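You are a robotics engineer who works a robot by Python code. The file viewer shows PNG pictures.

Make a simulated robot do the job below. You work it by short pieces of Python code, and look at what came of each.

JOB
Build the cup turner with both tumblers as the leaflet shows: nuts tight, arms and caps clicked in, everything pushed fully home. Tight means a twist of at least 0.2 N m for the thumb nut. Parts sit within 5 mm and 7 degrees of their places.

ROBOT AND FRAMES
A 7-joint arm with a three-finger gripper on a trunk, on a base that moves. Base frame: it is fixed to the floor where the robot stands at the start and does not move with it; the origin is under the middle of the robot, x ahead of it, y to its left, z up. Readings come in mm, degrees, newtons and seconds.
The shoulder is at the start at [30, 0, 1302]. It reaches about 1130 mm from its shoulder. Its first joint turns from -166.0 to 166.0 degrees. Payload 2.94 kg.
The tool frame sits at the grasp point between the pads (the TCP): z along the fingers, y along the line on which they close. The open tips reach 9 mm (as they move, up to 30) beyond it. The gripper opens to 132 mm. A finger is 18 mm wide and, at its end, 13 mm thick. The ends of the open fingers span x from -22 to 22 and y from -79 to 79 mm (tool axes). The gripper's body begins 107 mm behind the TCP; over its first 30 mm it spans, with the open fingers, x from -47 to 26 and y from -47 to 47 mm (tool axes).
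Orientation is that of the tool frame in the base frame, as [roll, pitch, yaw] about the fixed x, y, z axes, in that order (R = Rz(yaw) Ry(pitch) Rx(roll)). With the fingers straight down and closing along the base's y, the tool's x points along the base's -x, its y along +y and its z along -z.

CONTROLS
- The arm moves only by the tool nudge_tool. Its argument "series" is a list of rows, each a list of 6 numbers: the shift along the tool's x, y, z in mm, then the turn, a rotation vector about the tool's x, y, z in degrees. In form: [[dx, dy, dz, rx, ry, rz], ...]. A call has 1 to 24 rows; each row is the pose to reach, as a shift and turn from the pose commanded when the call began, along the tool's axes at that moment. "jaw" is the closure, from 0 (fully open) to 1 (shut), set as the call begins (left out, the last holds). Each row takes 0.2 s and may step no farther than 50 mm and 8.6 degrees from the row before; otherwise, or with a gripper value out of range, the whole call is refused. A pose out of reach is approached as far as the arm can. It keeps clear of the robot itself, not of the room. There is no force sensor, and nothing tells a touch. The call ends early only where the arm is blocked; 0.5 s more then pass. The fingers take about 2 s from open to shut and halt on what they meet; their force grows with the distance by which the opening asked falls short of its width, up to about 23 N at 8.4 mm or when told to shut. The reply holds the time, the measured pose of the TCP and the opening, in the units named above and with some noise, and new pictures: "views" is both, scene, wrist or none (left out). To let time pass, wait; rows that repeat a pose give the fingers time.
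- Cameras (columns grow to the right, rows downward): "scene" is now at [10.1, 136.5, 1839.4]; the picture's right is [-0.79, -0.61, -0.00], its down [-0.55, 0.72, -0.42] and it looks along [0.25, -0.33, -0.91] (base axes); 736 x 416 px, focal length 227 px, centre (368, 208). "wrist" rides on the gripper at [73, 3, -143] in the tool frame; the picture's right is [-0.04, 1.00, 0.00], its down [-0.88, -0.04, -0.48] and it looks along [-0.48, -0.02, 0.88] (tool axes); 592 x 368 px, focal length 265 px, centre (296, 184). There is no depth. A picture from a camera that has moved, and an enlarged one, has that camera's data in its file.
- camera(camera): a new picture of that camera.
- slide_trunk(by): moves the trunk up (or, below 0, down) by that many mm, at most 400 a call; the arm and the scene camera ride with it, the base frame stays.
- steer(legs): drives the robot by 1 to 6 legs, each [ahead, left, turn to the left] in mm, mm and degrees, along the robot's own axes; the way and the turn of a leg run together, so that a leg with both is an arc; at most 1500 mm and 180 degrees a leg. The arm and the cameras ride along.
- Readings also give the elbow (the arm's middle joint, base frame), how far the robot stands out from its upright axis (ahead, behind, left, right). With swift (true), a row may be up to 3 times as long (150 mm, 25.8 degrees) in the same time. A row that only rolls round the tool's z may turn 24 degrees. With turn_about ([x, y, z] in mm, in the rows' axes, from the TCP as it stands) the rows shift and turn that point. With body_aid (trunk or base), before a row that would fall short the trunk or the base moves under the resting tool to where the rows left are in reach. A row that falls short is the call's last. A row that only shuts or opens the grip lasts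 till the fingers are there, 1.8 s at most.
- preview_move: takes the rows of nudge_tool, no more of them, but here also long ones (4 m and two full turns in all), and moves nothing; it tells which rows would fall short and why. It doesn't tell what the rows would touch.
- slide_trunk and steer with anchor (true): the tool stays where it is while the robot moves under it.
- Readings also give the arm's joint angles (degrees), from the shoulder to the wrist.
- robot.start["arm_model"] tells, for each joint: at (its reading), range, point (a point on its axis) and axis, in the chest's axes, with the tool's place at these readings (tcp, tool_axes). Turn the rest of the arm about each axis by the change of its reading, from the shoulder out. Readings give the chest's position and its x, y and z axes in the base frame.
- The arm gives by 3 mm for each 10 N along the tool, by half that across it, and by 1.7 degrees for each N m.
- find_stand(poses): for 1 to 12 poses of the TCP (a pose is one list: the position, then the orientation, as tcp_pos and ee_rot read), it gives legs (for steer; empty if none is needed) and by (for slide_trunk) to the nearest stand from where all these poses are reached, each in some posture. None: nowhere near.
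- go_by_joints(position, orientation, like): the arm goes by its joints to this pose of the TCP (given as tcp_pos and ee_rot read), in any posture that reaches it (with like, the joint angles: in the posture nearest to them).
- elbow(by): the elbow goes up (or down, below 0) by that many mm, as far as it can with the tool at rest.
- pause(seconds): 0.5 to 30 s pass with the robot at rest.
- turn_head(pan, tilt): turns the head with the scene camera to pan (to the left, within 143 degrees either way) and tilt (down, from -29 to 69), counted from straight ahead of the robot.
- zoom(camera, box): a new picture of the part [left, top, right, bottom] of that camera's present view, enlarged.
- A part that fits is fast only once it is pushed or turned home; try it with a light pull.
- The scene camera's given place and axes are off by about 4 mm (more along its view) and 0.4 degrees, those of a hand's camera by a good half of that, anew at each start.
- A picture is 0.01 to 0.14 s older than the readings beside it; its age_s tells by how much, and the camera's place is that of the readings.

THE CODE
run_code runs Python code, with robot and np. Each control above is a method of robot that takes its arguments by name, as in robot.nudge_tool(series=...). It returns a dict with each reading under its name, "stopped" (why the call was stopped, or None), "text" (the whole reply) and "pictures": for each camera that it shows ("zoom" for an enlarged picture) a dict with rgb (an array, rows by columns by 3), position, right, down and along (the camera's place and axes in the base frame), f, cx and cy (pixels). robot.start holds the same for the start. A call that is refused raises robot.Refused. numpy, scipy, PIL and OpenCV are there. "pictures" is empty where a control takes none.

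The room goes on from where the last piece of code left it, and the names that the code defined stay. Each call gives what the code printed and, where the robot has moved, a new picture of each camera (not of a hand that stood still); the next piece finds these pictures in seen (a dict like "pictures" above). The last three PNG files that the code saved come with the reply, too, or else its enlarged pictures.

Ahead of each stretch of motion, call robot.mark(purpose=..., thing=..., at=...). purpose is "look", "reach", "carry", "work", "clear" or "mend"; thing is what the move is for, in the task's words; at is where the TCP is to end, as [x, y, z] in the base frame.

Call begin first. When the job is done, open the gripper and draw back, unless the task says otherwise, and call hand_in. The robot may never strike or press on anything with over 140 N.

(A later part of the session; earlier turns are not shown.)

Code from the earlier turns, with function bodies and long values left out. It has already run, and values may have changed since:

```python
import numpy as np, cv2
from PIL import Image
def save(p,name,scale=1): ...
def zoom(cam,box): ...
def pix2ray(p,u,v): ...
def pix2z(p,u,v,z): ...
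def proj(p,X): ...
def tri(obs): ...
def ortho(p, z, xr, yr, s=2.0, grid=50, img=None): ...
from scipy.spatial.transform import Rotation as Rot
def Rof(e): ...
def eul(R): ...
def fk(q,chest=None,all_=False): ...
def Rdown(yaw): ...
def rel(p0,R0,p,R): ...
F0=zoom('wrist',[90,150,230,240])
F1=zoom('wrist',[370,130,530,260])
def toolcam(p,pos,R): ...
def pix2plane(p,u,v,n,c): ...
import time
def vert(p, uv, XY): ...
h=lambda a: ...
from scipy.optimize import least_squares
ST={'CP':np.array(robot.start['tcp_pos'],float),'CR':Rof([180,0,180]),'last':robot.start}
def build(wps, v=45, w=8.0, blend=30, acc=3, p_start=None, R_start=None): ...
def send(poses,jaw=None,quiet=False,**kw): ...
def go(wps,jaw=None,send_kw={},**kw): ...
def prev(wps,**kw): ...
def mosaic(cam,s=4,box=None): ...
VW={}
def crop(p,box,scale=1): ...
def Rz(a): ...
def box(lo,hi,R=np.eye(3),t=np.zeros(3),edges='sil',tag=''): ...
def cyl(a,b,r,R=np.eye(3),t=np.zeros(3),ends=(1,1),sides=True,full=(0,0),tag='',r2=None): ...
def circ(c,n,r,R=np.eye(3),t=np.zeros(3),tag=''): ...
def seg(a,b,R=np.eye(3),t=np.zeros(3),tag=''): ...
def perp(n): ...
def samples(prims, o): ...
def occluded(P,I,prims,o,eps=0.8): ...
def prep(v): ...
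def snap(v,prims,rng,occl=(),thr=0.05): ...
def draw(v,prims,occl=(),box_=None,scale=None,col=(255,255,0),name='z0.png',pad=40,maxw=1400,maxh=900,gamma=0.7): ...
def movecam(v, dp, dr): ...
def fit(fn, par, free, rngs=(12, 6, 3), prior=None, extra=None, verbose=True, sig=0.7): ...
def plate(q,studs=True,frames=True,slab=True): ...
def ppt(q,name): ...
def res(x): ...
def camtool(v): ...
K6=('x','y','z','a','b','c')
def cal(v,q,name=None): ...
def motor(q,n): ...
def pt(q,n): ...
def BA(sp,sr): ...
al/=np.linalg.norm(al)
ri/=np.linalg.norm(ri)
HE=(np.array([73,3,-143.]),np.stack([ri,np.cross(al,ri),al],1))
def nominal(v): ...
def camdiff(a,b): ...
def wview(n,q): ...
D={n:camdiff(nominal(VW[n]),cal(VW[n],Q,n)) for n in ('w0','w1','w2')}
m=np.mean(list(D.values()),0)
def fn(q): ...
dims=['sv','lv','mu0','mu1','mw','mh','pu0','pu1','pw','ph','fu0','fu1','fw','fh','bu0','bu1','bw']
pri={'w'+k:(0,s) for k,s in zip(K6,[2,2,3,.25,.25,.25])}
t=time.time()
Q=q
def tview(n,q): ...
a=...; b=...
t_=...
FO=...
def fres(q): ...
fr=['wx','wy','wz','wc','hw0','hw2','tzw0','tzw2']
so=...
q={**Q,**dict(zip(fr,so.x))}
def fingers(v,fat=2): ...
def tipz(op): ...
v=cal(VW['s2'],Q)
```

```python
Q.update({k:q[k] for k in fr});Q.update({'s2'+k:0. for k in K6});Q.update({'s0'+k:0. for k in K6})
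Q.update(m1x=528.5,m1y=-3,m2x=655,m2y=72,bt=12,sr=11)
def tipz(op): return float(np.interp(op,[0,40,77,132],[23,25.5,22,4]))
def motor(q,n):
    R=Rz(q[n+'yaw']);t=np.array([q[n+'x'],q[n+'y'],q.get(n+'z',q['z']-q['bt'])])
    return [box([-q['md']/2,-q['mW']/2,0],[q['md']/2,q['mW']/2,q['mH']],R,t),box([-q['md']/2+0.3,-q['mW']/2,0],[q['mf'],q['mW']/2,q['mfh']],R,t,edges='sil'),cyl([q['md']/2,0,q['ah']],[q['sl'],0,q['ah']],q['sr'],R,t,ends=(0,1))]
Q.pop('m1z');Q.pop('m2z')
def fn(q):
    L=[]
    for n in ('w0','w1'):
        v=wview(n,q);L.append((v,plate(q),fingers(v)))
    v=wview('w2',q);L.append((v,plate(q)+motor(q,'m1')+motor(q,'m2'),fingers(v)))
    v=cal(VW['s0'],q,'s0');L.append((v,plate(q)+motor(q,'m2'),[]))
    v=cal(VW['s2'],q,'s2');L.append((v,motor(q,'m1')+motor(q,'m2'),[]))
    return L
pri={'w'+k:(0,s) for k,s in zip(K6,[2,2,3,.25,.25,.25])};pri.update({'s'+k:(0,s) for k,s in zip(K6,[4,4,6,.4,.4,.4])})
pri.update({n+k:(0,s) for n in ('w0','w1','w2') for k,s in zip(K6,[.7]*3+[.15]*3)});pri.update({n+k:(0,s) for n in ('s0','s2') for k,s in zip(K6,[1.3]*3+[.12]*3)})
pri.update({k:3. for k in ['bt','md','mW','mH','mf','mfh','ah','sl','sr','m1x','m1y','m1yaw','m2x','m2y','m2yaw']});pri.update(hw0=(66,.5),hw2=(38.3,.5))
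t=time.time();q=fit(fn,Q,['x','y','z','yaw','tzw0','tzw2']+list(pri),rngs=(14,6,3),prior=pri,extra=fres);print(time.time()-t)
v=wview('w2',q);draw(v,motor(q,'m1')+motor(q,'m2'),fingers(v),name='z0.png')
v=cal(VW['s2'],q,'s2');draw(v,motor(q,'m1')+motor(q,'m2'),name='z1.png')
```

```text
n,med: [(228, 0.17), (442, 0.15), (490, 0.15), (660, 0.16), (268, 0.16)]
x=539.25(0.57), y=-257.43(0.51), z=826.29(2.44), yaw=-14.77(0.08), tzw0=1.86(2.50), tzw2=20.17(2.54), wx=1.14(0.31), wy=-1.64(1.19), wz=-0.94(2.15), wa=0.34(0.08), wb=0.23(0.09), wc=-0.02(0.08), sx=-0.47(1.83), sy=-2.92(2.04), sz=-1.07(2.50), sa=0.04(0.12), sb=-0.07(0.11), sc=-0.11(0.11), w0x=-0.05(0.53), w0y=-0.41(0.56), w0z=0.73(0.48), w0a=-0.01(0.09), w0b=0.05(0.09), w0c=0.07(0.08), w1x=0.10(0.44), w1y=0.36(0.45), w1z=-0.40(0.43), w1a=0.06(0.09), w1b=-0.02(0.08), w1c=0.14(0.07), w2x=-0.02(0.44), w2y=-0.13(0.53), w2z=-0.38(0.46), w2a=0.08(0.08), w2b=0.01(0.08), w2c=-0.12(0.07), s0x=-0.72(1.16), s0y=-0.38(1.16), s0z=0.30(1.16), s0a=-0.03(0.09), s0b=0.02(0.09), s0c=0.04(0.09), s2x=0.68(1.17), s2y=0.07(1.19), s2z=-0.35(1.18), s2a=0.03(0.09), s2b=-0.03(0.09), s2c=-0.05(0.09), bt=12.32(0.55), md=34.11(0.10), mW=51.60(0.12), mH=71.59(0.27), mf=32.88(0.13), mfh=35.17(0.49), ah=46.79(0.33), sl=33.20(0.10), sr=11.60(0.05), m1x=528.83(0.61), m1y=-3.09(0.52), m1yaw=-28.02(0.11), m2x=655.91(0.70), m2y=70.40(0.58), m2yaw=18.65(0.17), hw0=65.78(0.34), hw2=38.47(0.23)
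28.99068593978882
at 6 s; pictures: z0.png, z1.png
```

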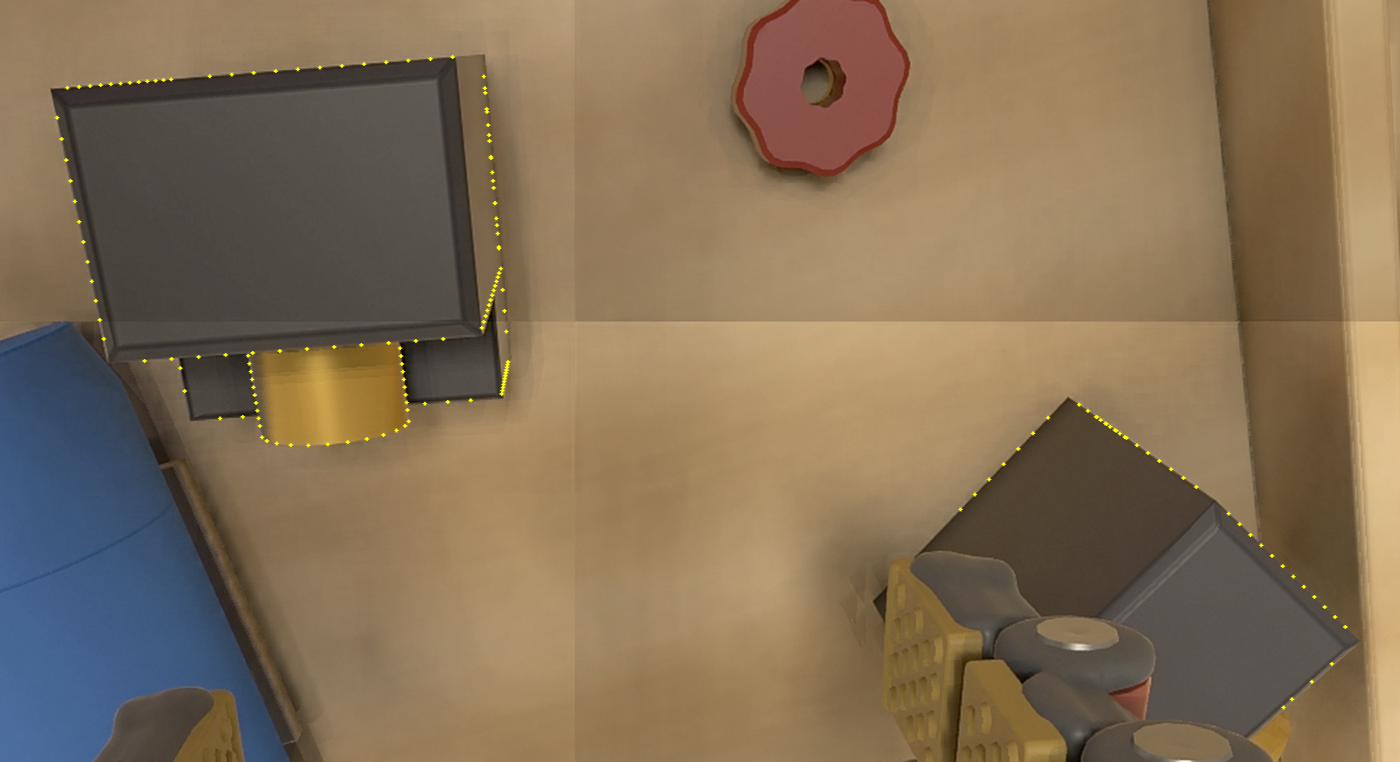

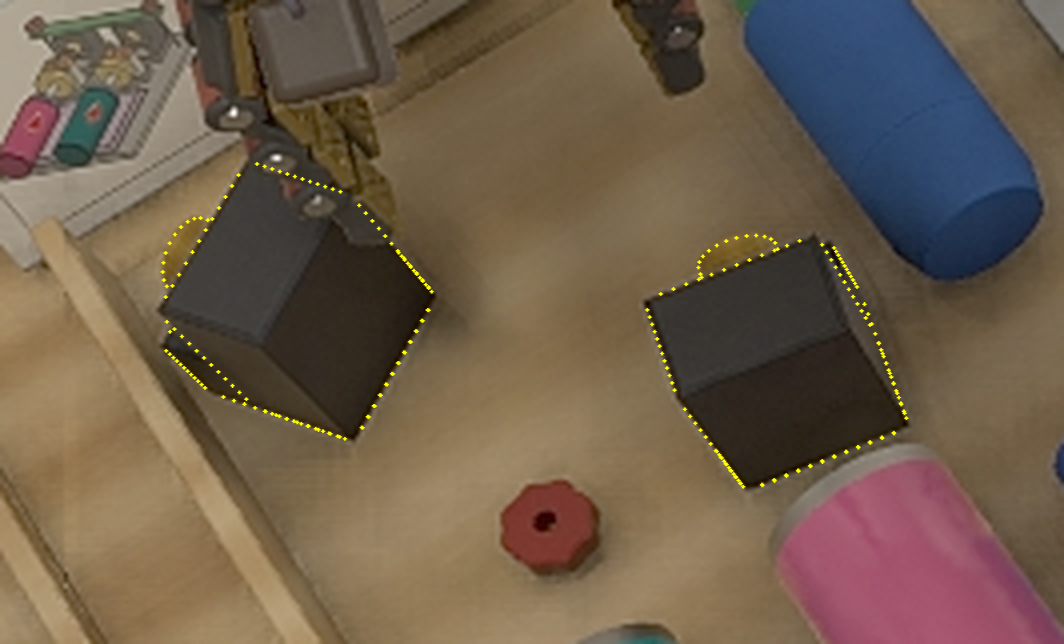

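```python
Q=q
def tipz(op): return float(np.interp(op,[0,20,40,60,77,100,132],[21,22.6,23,22,20.2,14.8,1.9]))
def toolpose(n,q):
    # tool pose of a wrist view, after the view's own correction
    v=wview(n,q);t_=tview(n,q);C=np.stack([v['right'],v['down'],v['along']],1);Ct=np.stack([t_['right'],t_['down'],t_['along']],1);R=C@Ct.T
    return v['position']-R@t_['position'],R
p,R=toolpose('w2',Q);z=20.2;h_=38.4
pr=[box([-9,-h_-13,z-26],[9,-h_,z],R,p,'all'),box([4,h_,z-26],[22,h_+13,z],R,p,'all'),box([-22,h_,z-26],[-4,h_+13,z],R,p,'all')]
Z=zoom('scene',[258,178,306,208]);Z['cam']='scene'
draw(cal(Z,Q,'s2'),pr,name='z0.png',box_=[0,0,736,416],scale=2,gamma=0.6);
```

```text
at 6 s; pictures: z0.png
```

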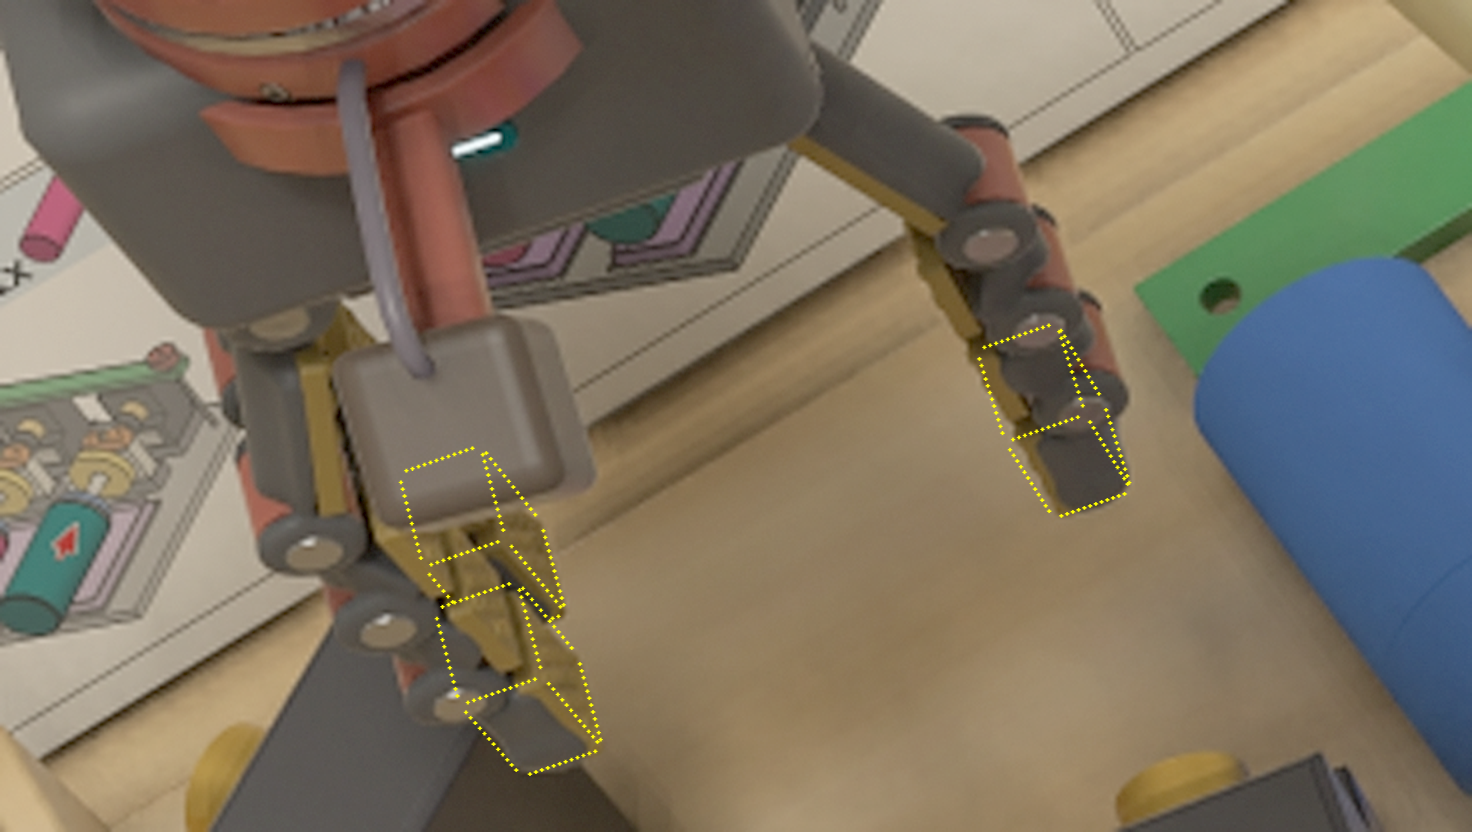

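```python
J=lambda op:float(np.clip(1-op/132,0,1))
robot.mark(purpose='reach',thing='motor',at=[528.8,-3.1,890])
Rg=Rdown(152)
r=go([([528.8,-3.1,932],Rg,35),([528.8,-3.1,890],Rg,20)],jaw=J(68),blend=15)
VW['w3']=mosaic('wrist');Q.update({'w3'+k:0. for k in K6})
v=wview('w3',Q);draw(v,motor(Q,'m1')+plate(Q),fingers(v),name='z0.png',box_=[0,0,2368,1472]);
```

```text
t=7.6 rows=6 tcp=[525.4  -4.1 890.5] rot=[-179.9, 0.0, 152.1] err=[-3.4 -1.   0.5] rerr=[-0.09  0.05  0.1 ] open=68.0 q=[0.4, 29.2, 37.9, 96.2, 0.2, 16.3, 27.4] stopped=None
at 8 s; pictures: scene, wrist, z0.png
```

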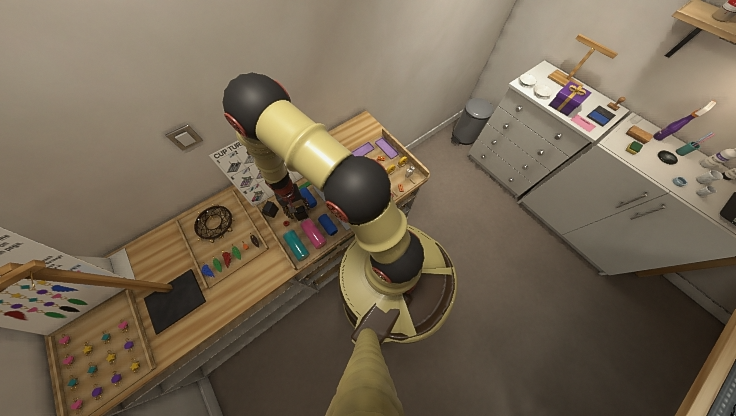

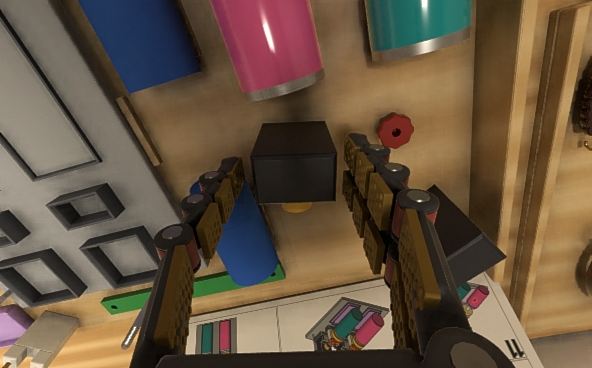

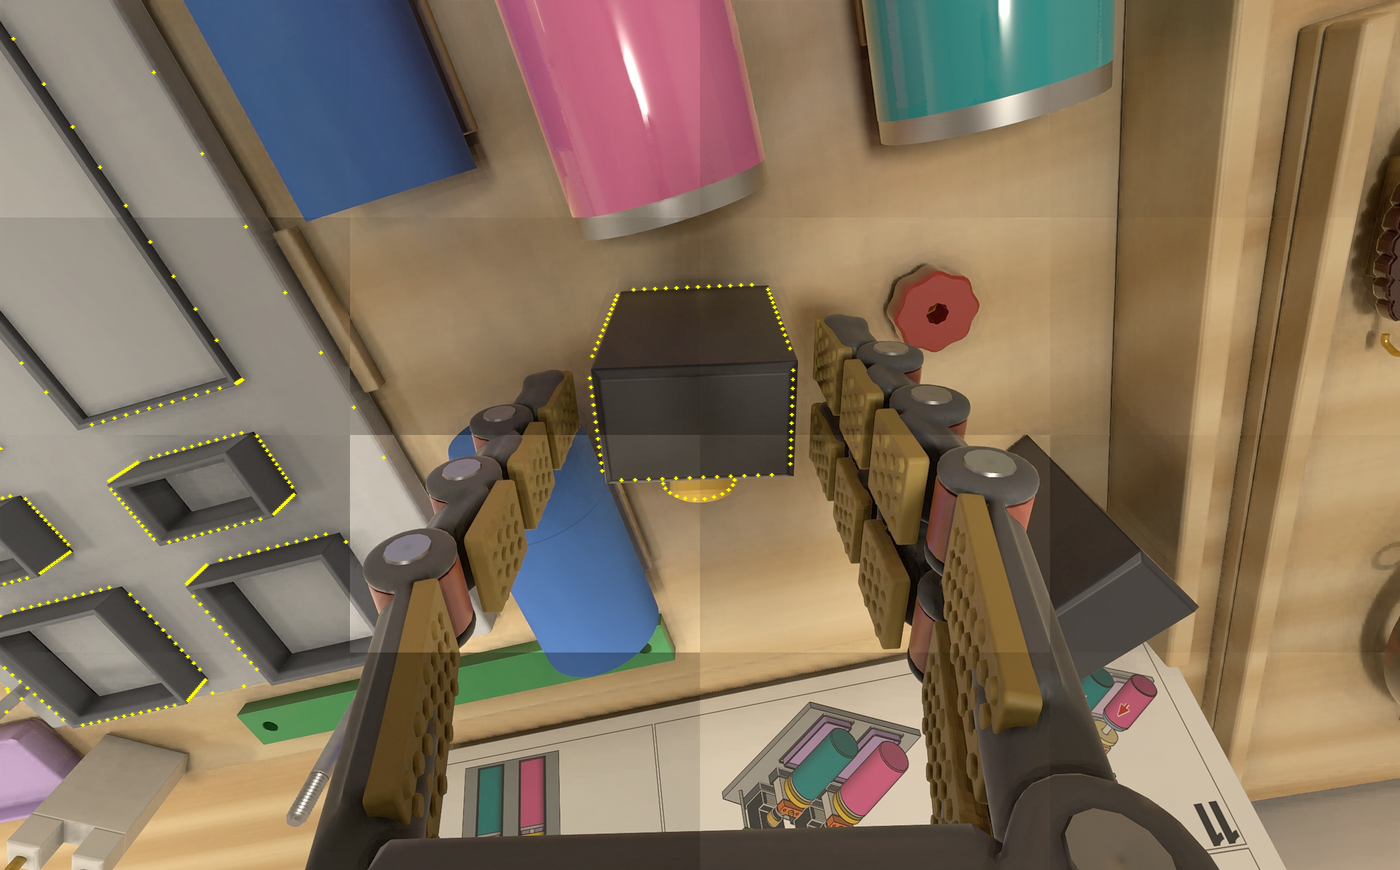

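```python
def grip(jaw): return send([(ST['CP'],ST['CR'])],jaw)
def shot(n,s=4,box=None):
    VW[n]=mosaic('wrist',s,box);Q.update({n+k:0. for k in K6});return VW[n]
r=grip(1.0)
shot('w4')
def vprior(n,sp=.7,sr=.15): return {n+k:(0,s) for k,s in zip(K6,[sp]*3+[sr]*3)}
def fn(q):
    v=wview('w4',q);return [(v,plate(q)+motor(q,'m1')+motor(q,'m2'),fingers(v))]
pri=vprior('w4');pri.update(m1x=2,m1y=2,m1yaw=2)
Q=fit(fn,Q,list(pri),rngs=(8,3),prior=pri)
v,pr,oc=fn(Q)[0];draw(v,pr,oc,name='z0.png',box_=[0,300,2000,1300])
p,R=toolpose('w4',Q);print(p,eul(R));print('motor in tool',R.T@(np.array([Q['m1x'],Q['m1y'],Q['z']-Q['bt']])-p),eul(R.T@Rz(Q['m1yaw'])))
```

```text
t=9.3 rows=1 tcp=[525.6  -3.2 891.7] rot=[-179.8, -0.1, 152.0] err=[-3.2 -0.1  1.7] rerr=[-0.13  0.18  0.  ] open=51.5 q=[0.3, 29.4, 37.8, 96.0, -0.3, 16.7, 27.9] stopped=None
n,med: [(355, 0.23)]
w4x=0.17(0.13), w4y=0.06(0.10), w4z=-0.90(0.06), w4a=-0.02(0.02), w4b=0.02(0.02), w4c=0.00(0.01), m1x=528.58(0.06), m1y=-3.02(0.06), m1yaw=-28.00(0.11)
[528.63  -2.75 890.85] [179.99   0.02 152.  ]
motor in tool [-0.05 -0.28 76.88] [ 179.99   -0.02 -179.99]
at 9 s; pictures: scene, wrist, z0.png
```

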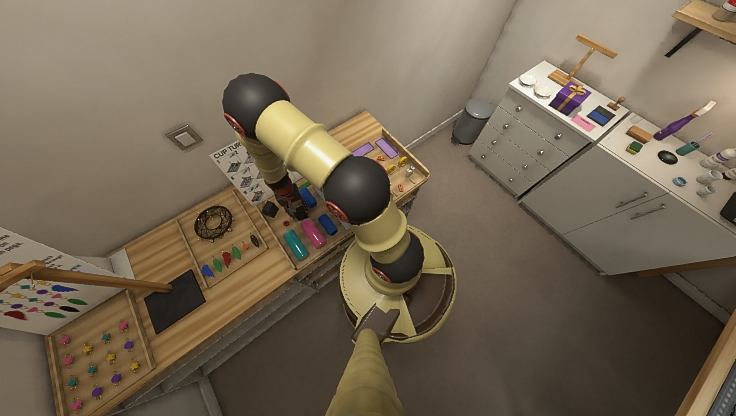

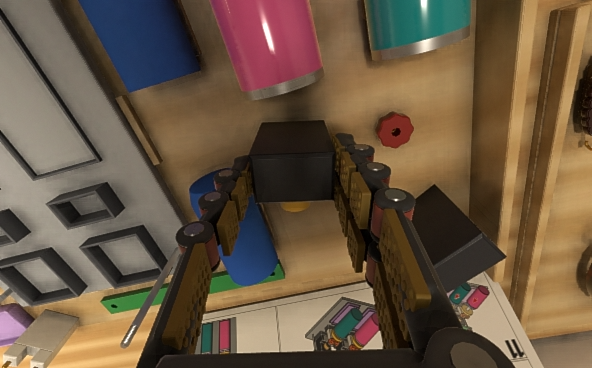

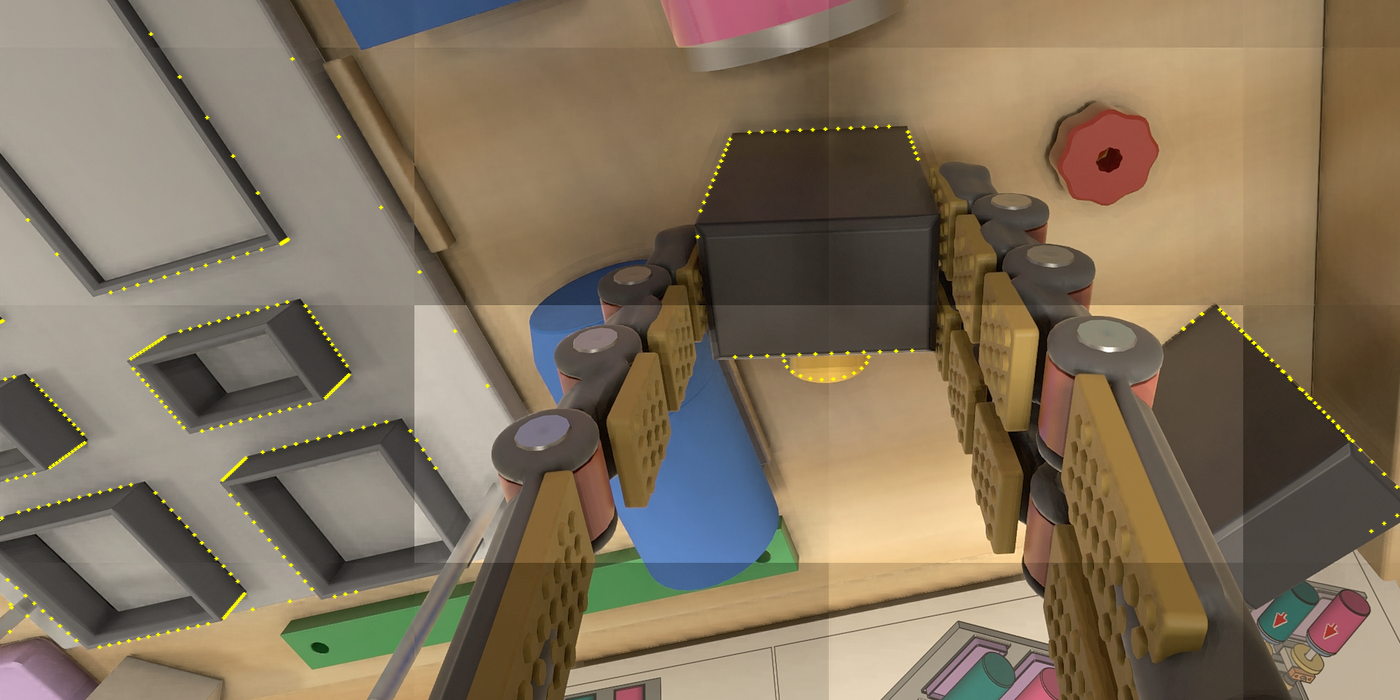

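```python
def PW(u,v,w=0,q=None):
    q=Q if q is None else q
    return Rz(q['yaw'])@np.array([u,v,w],float)+np.array([q['x'],q['y'],q['z']])
def WP(X,q=None):
    q=Q if q is None else q
    return Rz(q['yaw']).T@(np.array(X,float)-np.array([q['x'],q['y'],q['z']]))
tgt=PW(0,-52,77+52)
wps=[([528.8,-3.1,960],Rdown(152),42),([515,-75,1020],Rdown(105)),([520,-280,1020],Rdown(12)),(tgt,Rdown(Q['yaw']))]
prev(wps,w=8.4,blend=35)
robot.mark(purpose='carry',thing='motor',at=list(PW(0,-52,77)))
r=go(wps,w=8.4,blend=35)
shot('w5')
v=wview('w5',Q);draw(v,plate(Q),fingers(v),name='z0.png',box_=[0,0,2368,1472]);
```

```text
23 every row is in reach
t=14.4 rows=23 tcp=[ 524.4 -308.7  957.6] rot=[-179.9, -0.2, -14.6] err=[-1.59 -0.99  2.31] rerr=[ 0.05 -0.22  0.17] open=51.5 q=[32.2, 30.5, 31.3, 87.7, 0.3, 30.0, 162.2] stopped=None
at 14 s; pictures: scene, wrist, z0.png
```

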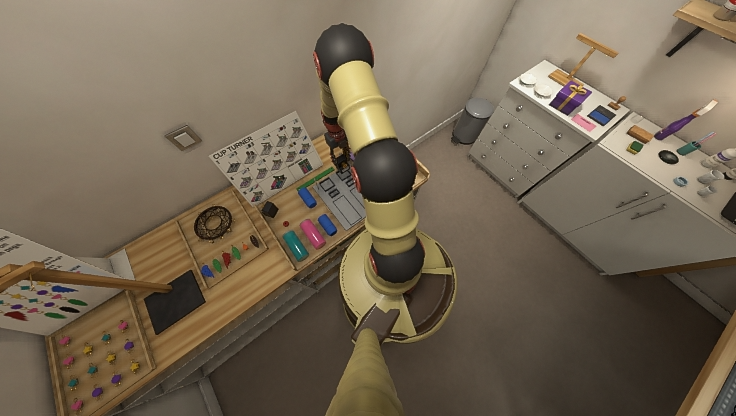

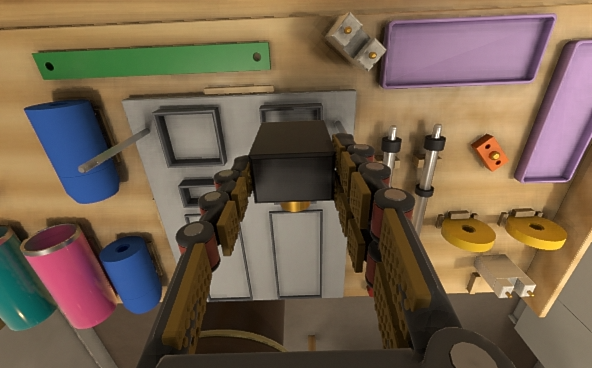

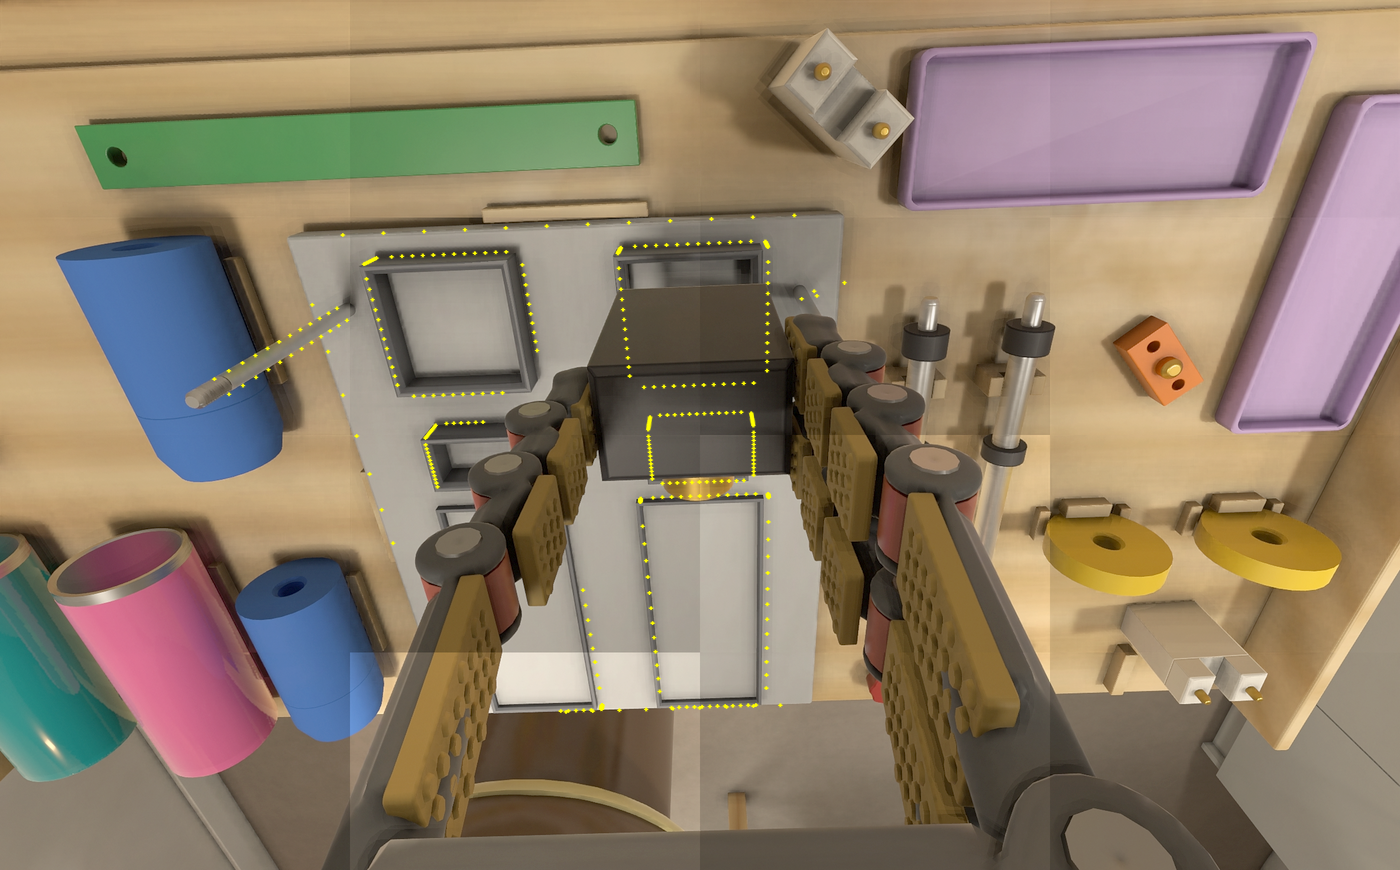

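```python
# From here on all is modelled in the plate's frame (u ahead, v left, w up from the plate's top)
G=dict(gx=Q['x'],gy=Q['y'],gz=Q['z'],ga=0.,gb=0.,gc=Q['yaw'])
Qold=dict(Q);Q.update(G);Q.update(x=0.,y=0.,z=0.,yaw=0.)
for n in ('m1','m2'):
    X=WP([Qold[n+'x'],Qold[n+'y'],0],Qold);Q[n+'x'],Q[n+'y']=X[:2];Q[n+'yaw']=Qold[n+'yaw']-Qold['yaw']
def GT(q=None):
    q=Q if q is None else q
    return Rof([q['ga'],q['gb'],q['gc']]),np.array([q['gx'],q['gy'],q['gz']])
def toP(p,R,q=None):
    Rg,tg=GT(q);return Rg.T@(np.array(p)-tg),Rg.T@R
def toB(p,R=np.eye(3),q=None):
    Rg,tg=GT(q);return Rg@np.array(p,float)+tg,Rg@R
def camat(v,pos,C):
    o=dict(v);prep(v);o['_g']=v['_g'];o['position']=np.array(pos);o['right'],o['down'],o['along']=C.T;return o
def HEq(q):
    return HE[0]+HE[1]@np.array([q['w'+k] for k in 'xyz']),HE[1]@Rot.from_rotvec(np.radians([q['w'+k] for k in 'abc'])).as_matrix()
def toolpose(n,q=None):
    q=Q if q is None else q
    p,R=toP(VW[n]['CP'],VW[n]['CR'],q)
    return p+np.array([q.get(n+k,0) for k in 'xyz']),Rot.from_rotvec(np.radians([q.get(n+k,0) for k in 'abc'])).as_matrix()@R
def wview(n,q=None,v=None):
    q=Q if q is None else q
    p,R=toolpose(n,q);hp,hC=HEq(q);o=camat(VW[n] if v is None else v,p+R@hp,R@hC);o['tp']=p;o['tR']=R;o['read']=VW[n]['read'];return o
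def sview(n,q=None,v=None):
    q=Q if q is None else q
    o=cal(VW[n] if v is None else v,q,n);p,C=toP(o['position'],np.stack([o['right'],o['down'],o['along']],1),q);return camat(o,p,C)
def fingers(v,fat=2):
    p,R=v['tp'],v['tR'];op=v['read']['opening'];h_=op/2;z=tipz(op);L=[]
    for x0,sg in ((0,-1),(13,1),(-13,1)):
        ys=sorted([sg*(h_-fat),sg*(h_+19+fat)]);L.append(box([x0-10-fat,ys[0],z-92],[x0+11+fat,ys[1],z+fat],R,p,'none'))
        a_=R@np.array([x0,sg*(h_+11),z-92])+p;b_=R@np.array([x0,sg*38,-125])+p;L.append(cyl(a_,b_,15+fat,ends=(0,0),sides=False))
    L.append(box([-47,-47,-140],[26,47,-108],R,p,'none'));return L
def pose(q,n,z0=None):
    return Rof([q.get(n+'ro',0),q.get(n+'pi',0),q[n+'yaw']]),np.array([q[n+'x'],q[n+'y'],q.get(n+'z',-q['bt'] if z0 is None else z0)])
def motorM(q,R,t):
    return [box([-q['md']/2,-q['mW']/2,0],[q['md']/2,q['mW']/2,q['mH']],R,t),box([-q['md']/2+0.3,-q['mW']/2,0],[q['mf'],q['mW']/2,q['mfh']],R,t,edges='sil'),cyl([q['md']/2,0,q['ah']],[q['sl'],0,q['ah']],q['sr'],R,t,ends=(0,1))]
def motor(q,n): return motorM(q,*pose(q,n))
def held(v,q,n='h'):
    # pose of the held part: parameters are in a frame on the TCP with x along tool x, z up
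    R,t=pose(q,n,0);F=v['tR']@np.diag([1.,-1,-1]);return F@R,v['tp']+F@t
for n in ('w0','w1','w2','w3','w4','w5'): Q.update({n+k:0. for k in K6})
Q.update(hx=-0.05,hy=0.28,hz=-76.88,hyaw=180.,hro=0.,hpi=0.)
PNP={}
def pnp(n,fnp,rngs=(16,6,3),keep=True,show=None):
    # free pose of the view from the given prims; kept for the pose graph
    global Q
    def fn(q):
        v=wview(n,q);pr,oc=fnp(v,q);return [(v,pr,oc)]
    q=fit(fn,Q,[n+k for k in K6],rngs=rngs[:-1],prior=vprior(n,2,.4),verbose=False)
    q=fit(fn,q,[n+k for k in K6],rngs=rngs[-1:],prior=vprior(n,5,1))
    v,pr,oc=fn(q)[0];idx,tg,nn,wt=snap(v,pr,2,oc);P=samples(pr,v['position'])[0][idx];e=((proj(v,P)-tg)*nn).sum(1);ok=np.abs(e)<1
    if keep: PNP[n]=(P[ok],tg[ok],nn[ok])
    Q=q
    if show: draw(v,pr,oc,name=show)
def graph(names=None,fr0=None,sp=.6,sr=.12):
    global Q
    names=list(PNP) if names is None else names
    fr=(['gx','gy','gz','ga','gb','gc','wx','wy','wa','wb','wc','hw0','hw2','tzw0','tzw2'] if fr0 is None else fr0)+[n+k for n in names for k in K6]
    def res(x):
        q={**Q,**dict(zip(fr,x))};out=[]
        for n in names:
            P,tg,nn=PNP[n];out.append(((proj(wview(n,q),P)-tg)*nn).sum(1)/1.5);out.append([q[n+k]/s for k,s in zip(K6,[sp]*3+[sr]*3)])
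        out.append(fres(q));out.append([q['ga']/.2,q['gb']/.2,(q['hw0']-66)/.5,(q['hw2']-38.3)/.5,q['wx']/2,q['wy']/2,q['wa']/.3,q['wb']/.3,q['wc']/.3])
        return np.concatenate(out)
    so=least_squares(res,[Q[k] for k in fr],method='lm');Q={**Q,**dict(zip(fr,so.x))}
    print({k:round(float(Q[k]),2) for k in fr[:len(fr)-6*len(names)]},HEq(Q)[0])
    for n in names: print(n,np.array([Q[n+k] for k in K6]),toolpose(n)[0],round(eul(toolpose(n)[1])[2]))
pnp('w0',lambda v,q:(plate(q),fingers(v)))
pnp('w1',lambda v,q:(plate(q),fingers(v)))
pnp('w2',lambda v,q:(plate(q),fingers(v)))
pnp('w4',lambda v,q:(plate(q),fingers(v)))
pnp('w5',lambda v,q:(plate(q),fingers(v)+motorM(q,*held(v,q))),show='z0.png')
graph()
def fn(q):
    v=wview('w5',q);return [(v,motorM(q,*held(v,q)),fingers(v))]
pri=dict(hx=1,hy=1,hz=.5,hyaw=1,hro=1,hpi=1);Q=fit(fn,Q,list(pri),rngs=(6,3),prior=pri)
R,t=held(wview('w5'),Q);print(t,eul(R))
```

```text
n,med: [(228, 0.15)]
w0x=-0.08(0.36), w0y=-0.20(0.32), w0z=-1.43(0.49), w0a=0.15(0.06), w0b=-0.03(0.06), w0c=-0.03(0.04)
n,med: [(442, 0.15)]
w1x=0.02(0.11), w1y=0.05(0.12), w1z=0.47(0.08), w1a=0.05(0.04), w1b=0.07(0.04), w1c=-0.13(0.01)
n,med: [(315, 0.15)]
w2x=-0.46(0.08), w2y=0.17(0.07), w2z=0.01(0.20), w2a=-0.05(0.03), w2b=0.09(0.03), w2c=0.11(0.01)
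n,med: [(251, 0.19)]
w4x=-0.11(0.07), w4y=0.05(0.10), w4z=0.28(0.19), w4a=-0.07(0.03), w4b=-0.03(0.03), w4c=-0.00(0.02)
n,med: [(279, 0.28)]
w5x=0.89(0.07), w5y=-2.04(0.13), w5z=0.70(0.14), w5a=-0.03(0.06), w5b=-0.04(0.03), w5c=0.16(0.01)
{'gx': 539.07, 'gy': -257.0, 'gz': 825.85, 'ga': 0.0, 'gb': 0.02, 'gc': -14.78, 'wx': 1.2, 'wy': -1.84, 'wa': 0.38, 'wb': 0.24, 'wc': -0.04, 'hw0': 66.02, 'hw2': 38.63, 'tzw0': 2.51, 'tzw2': 20.93} [  75.02    4.29 -142.95]
w0 [ 0.18  0.47 -0.59  0.05  0.03 -0.05] [-292.15 -316.26  254.06] -165
w1 [ 0.03  0.33  0.19  0.05  0.04 -0.15] [-128.43   20.24  174.29] -180
w2 [-0.45  0.39 -0.12 -0.04  0.06  0.09] [-11.02 263.42 129.02] 165
w4 [-0.1   0.3   0.1  -0.07 -0.04 -0.03] [-74.83 243.18  64.21] 167
w5 [ 0.34 -1.48  0.42 -0.08 -0.01  0.13] [  0.57 -53.85 129.86] 0
n,med: [(55, 0.21)]
hx=0.49(0.06), hy=0.12(0.08), hz=-75.31(0.18), hyaw=179.89(0.13), hro=-0.15(0.13), hpi=-0.21(0.09)
[  1.09 -53.83  54.55] [  -0.07   -0.18 -179.98]
at 14 s; pictures: z0.png
```

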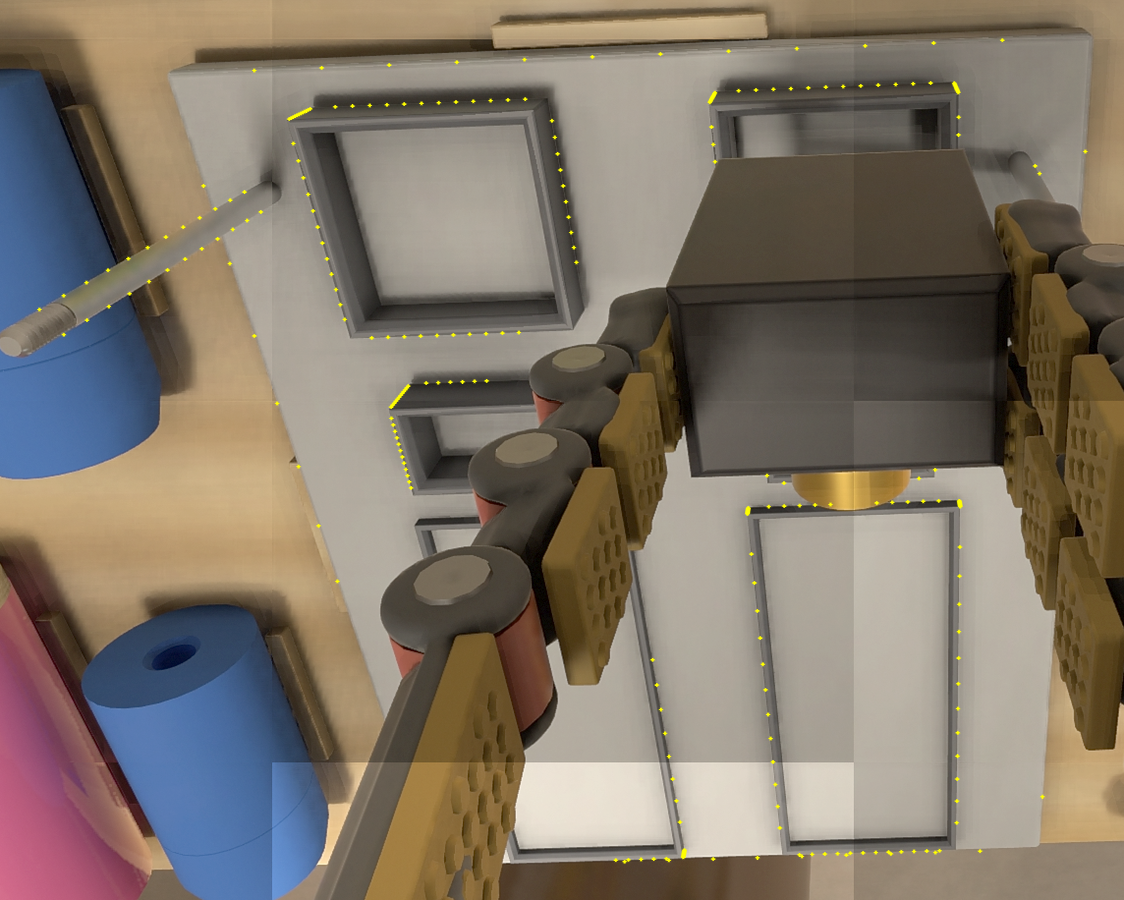

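```python
def Rd(yaw,pitch=0): return Rz(yaw)@Rof([0,pitch,0])@np.diag([1.,-1,-1])
DEV=[np.zeros(3),np.eye(3)]
def setdev(n=None):
    if n is None: DEV[0]=np.zeros(3);DEV[1]=np.eye(3)
    else: DEV[0]=np.array([Q[n+k] for k in 'xyz']);DEV[1]=Rot.from_rotvec(np.radians([Q[n+k] for k in 'abc'])).as_matrix()
def W(p,R,v=None):
    a=toB(np.array(p,float)-DEV[0],DEV[1].T@R);return a if v is None else a+(v,)
def gp(wps,jaw=None,**kw): return go([W(*a) for a in wps],jaw,**kw)
def pp(wps,**kw): return prev([W(*a) for a in wps],**kw)
def mark(purpose,thing,p): robot.mark(purpose=purpose,thing=thing,at=[round(float(x),1) for x in toB(p)[0]])
def cur():
    p,R=toP(ST['CP'],ST['CR']);return p+DEV[0],DEV[1]@R
Q.update(hx=0.2,hy=0.15,hz=-76.6,hyaw=180,hro=0,hpi=0)
setdev('w5')
r=gp([([-0.2,-52.15,76.6+24],Rd(0),20),([-0.2,-52.15,76.6+9],Rd(0),7)],blend=5)
shot('w6');Q.update({'w6'+k:Q['w5'+k] for k in K6})
pnp('w6',lambda v,q:(plate(q),fingers(v)+motorM(q,*held(v,q))),rngs=(8,3))
v=wview('w6');draw(v,plate(Q)+motorM(Q,*held(v,Q)),fingers(v),name='z0.png',box_=[500,250,1600,950]);print(held(v,Q)[1])
```

```text
t=15.7 rows=5 tcp=[ 524.8 -305.8  912.6] rot=[-179.9, -0.1, -14.7] err=[-0.86  0.07  1.57] rerr=[-0.01 -0.13  0.21] open=51.5 q=[32.0, 34.8, 32.7, 85.5, 0.3, 26.9, 162.5] stopped=None
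n,med: [(267, 0.25)]
w6x=0.61(0.06), w6y=-0.91(0.07), w6z=0.39(0.11), w6a=-0.04(0.04), w6b=0.16(0.04), w6c=0.19(0.01)
[  0.06 -51.37   8.97]
at 16 s; pictures: scene, wrist, z0.png
```

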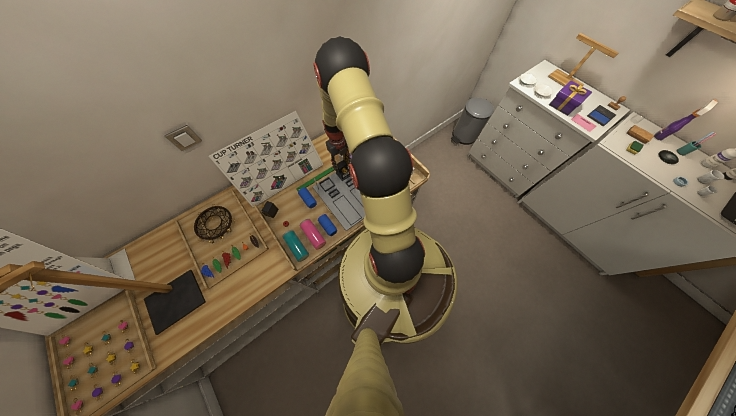

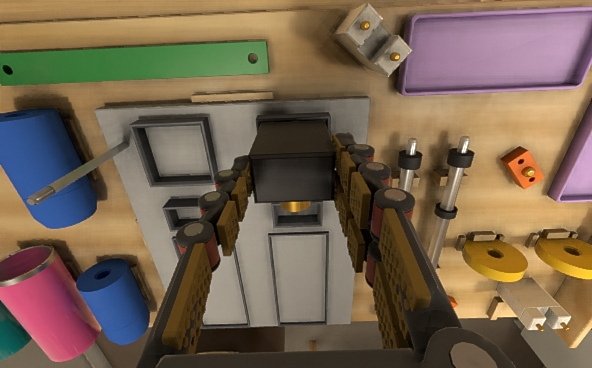

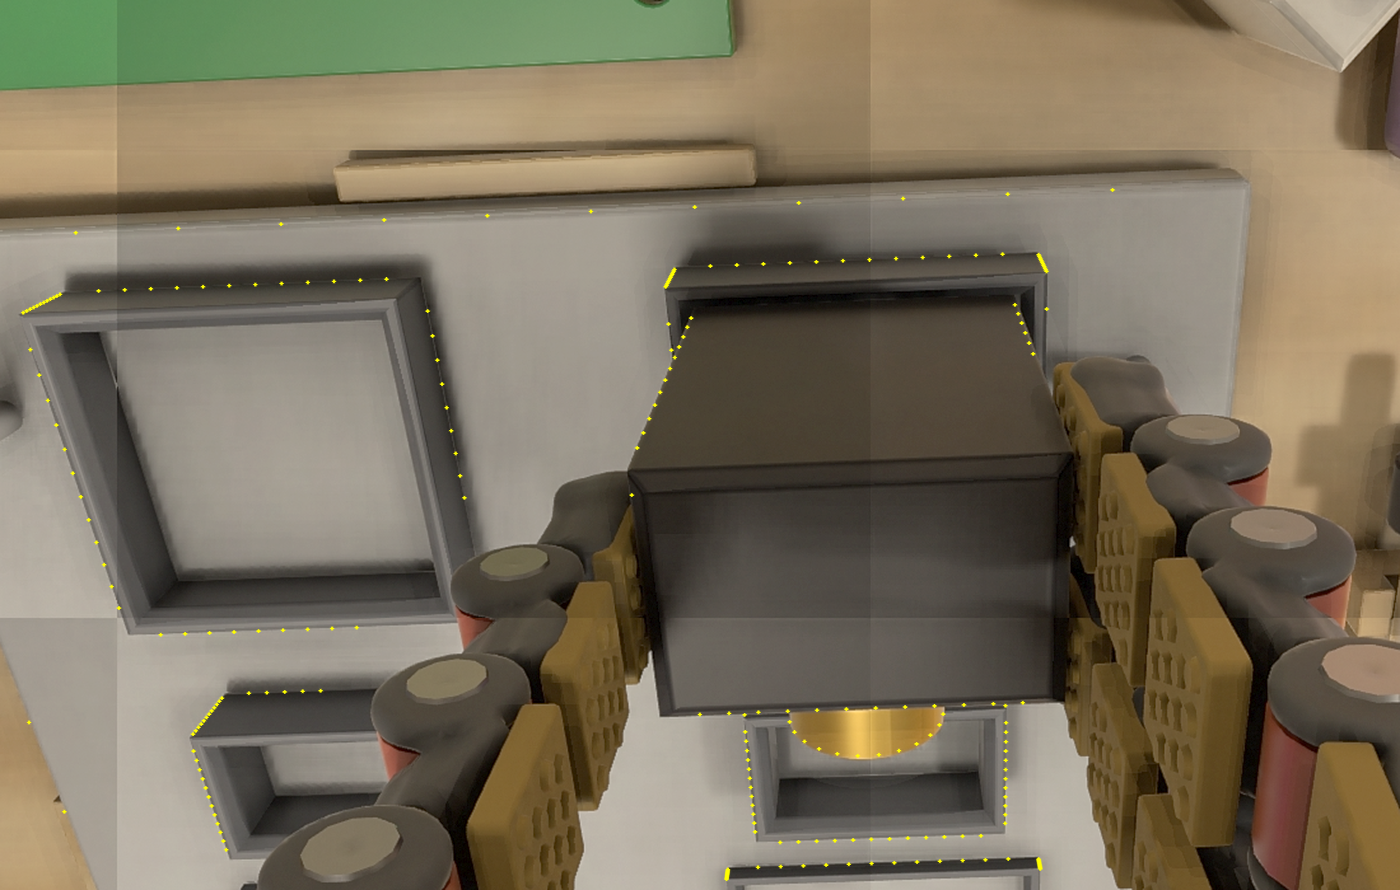

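```python
setdev('w6')
r=gp([([-0.2,-52.15,76.6-2.0],Rd(0),6)])
shot('w7');Q.update({'w7'+k:Q['w6'+k] for k in K6})
pnp('w7',lambda v,q:(plate(q),fingers(v)+motorM(q,*held(v,q))),rngs=(8,3),keep=False)
v=wview('w7');print(held(v,Q)[1],Q['m2x'],Q['m2y'],Q['m2yaw'])
s=sview('s0');
save(crop(VW['s0'],[0,0,560,520],2),'z0.png')
```

```text
t=16.5 rows=3 tcp=[ 523.4 -306.   905.8] rot=[-179.8, -0.1, -14.7] err=[-1.84  0.35  5.74] rerr=[ 0.17 -0.01  0.27] open=51.5 q=[32.1, 35.8, 32.8, 84.8, 0.5, 26.5, 162.2] stopped=None
n,med: [(281, 0.25)]
w7x=1.13(0.06), w7y=-1.51(0.07), w7z=3.15(0.14), w7a=0.24(0.05), w7b=0.37(0.04), w7c=0.26(0.01)
[  0.24 -52.23   0.76] 29.21420977270615 346.7436635612638 33.42607056869902
at 17 s; pictures: scene, wrist, z0.png
```

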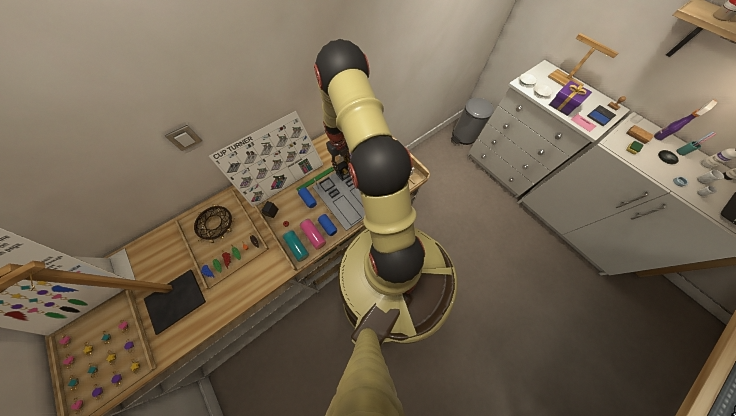

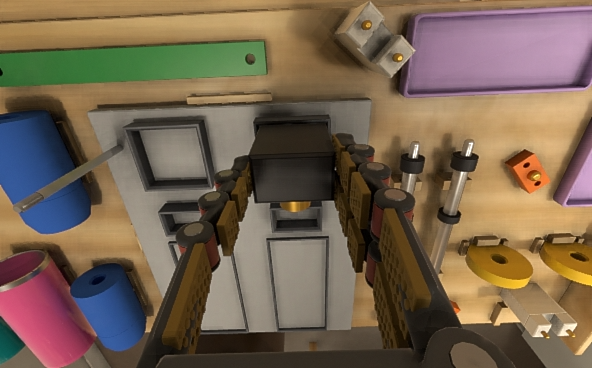

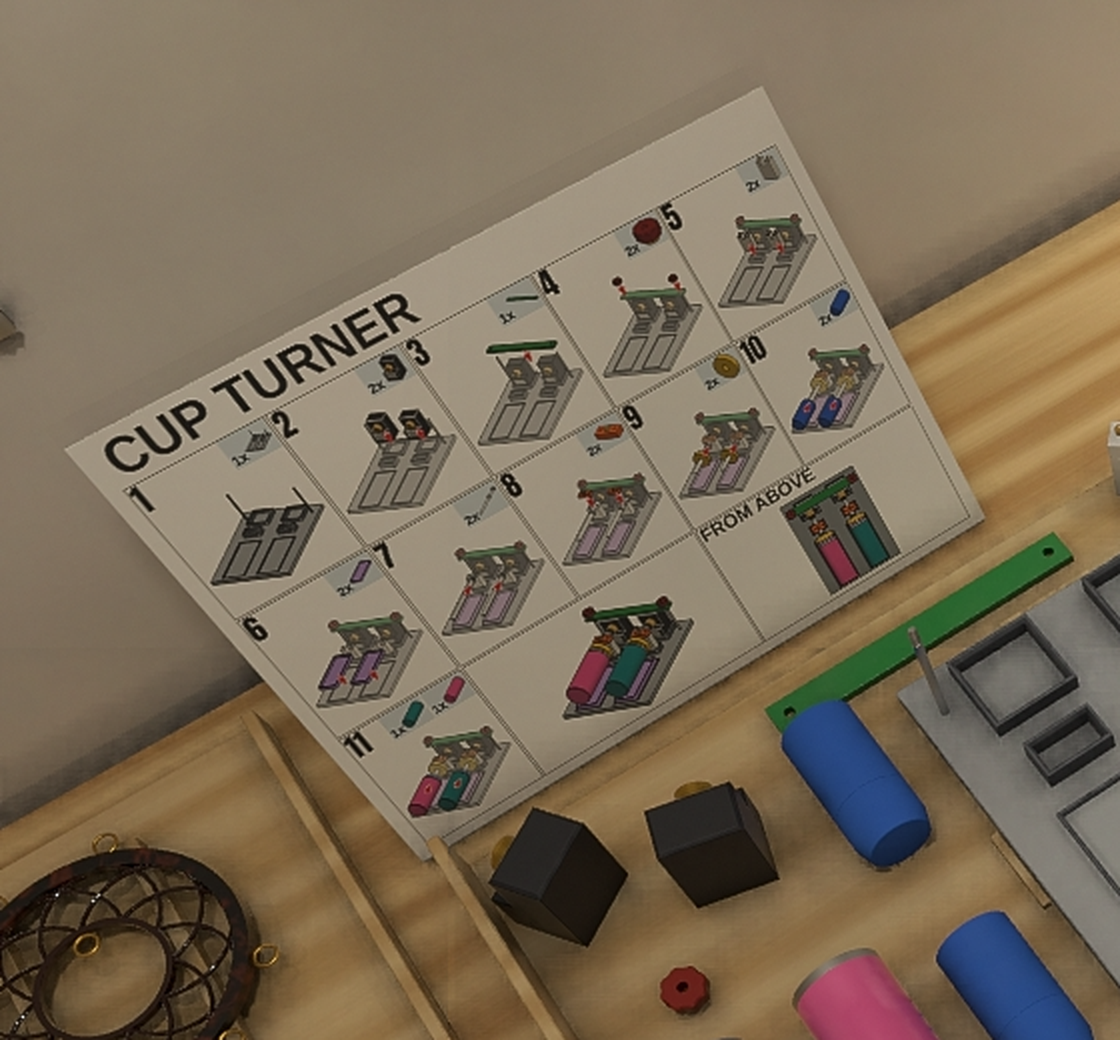

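```python
s=sview('s0')
for b_,t_ in (((427,860),(65,449)),((985,520),(762,86))):
    Bp=pix2z(s,b_[0]/2,b_[1]/2,-16); Tp=pix2plane(s,t_[0]/2,t_[1]/2,[0,1,0],Bp[1]); print(Bp,Tp)
w2=wview('w2')
print('wall foot',pix2z(w2,1078/.66,50/.66,-12.5),pix2z(w2,1100/.66,300/.66,-12.5))
Bp=pix2z(w2,1100/.66,300/.66,-12.5);print('wall top',pix2plane(w2,1145/.66,300/.66,[0,1,0],Bp[1]))
print(pix2plane(s,443/2,840/2,[0,1,0],Bp[1]))
```

```text
[117.88 411.1  -16.  ] [249.2  411.1  260.21]
[121.1   -5.07 -16.  ] [274.28  -5.07 242.39]
wall foot [-70.06 391.47 -12.5 ] [ 19.71 390.83 -12.5 ]
wall top [  9.72 390.83  28.29]
[ 94.77 390.83  25.79]
at 17 s; pictures: none, as the robot has not moved
```

```python
mark('clear','motor',[0,-52,140])
r=grip(J(59))
setdev()
mark('reach','second motor',[Q['m2x'],Q['m2y'],115])
p,R=cur()
r=gp([([p[0],p[1],150],Rd(0),35),([Q['m2x']-2,Q['m2y']-30,140],Rd(31)),([Q['m2x'],Q['m2y'],115],Rd(Q['m2yaw']),30)],blend=25)
shot('w8')
Q.update(mRx=0.,mRy=-52.,mRz=0.,mRyaw=180.)
v=wview('w8');draw(v,plate(Q)+motor(Q,'m2')+motor(Q,'mR'),fingers(v),name='z0.png',box_=[0,0,2368,1472]);
```

```text
t=18.2 rows=1 tcp=[ 522.5 -305.9  900.7] rot=[-179.8, 0.0, -15.2] err=[-2.74  0.45  0.64] rerr=[ 0.19  0.09 -0.23] open=58.5 q=[32.0, 35.9, 33.0, 84.8, 0.5, 26.1, 162.7] stopped=None
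t=21.9 rows=13 tcp=[655.8  70.8 943.5] rot=[179.8, 0.1, 18.7] err=[-0.02  0.    2.65] rerr=[-0.23  0.01  0.05] open=58.5 q=[-6.5, 36.8, 29.5, 79.5, -0.3, 33.9, 168.1] stopped=None
at 22 s; pictures: scene, wrist, z0.png
```

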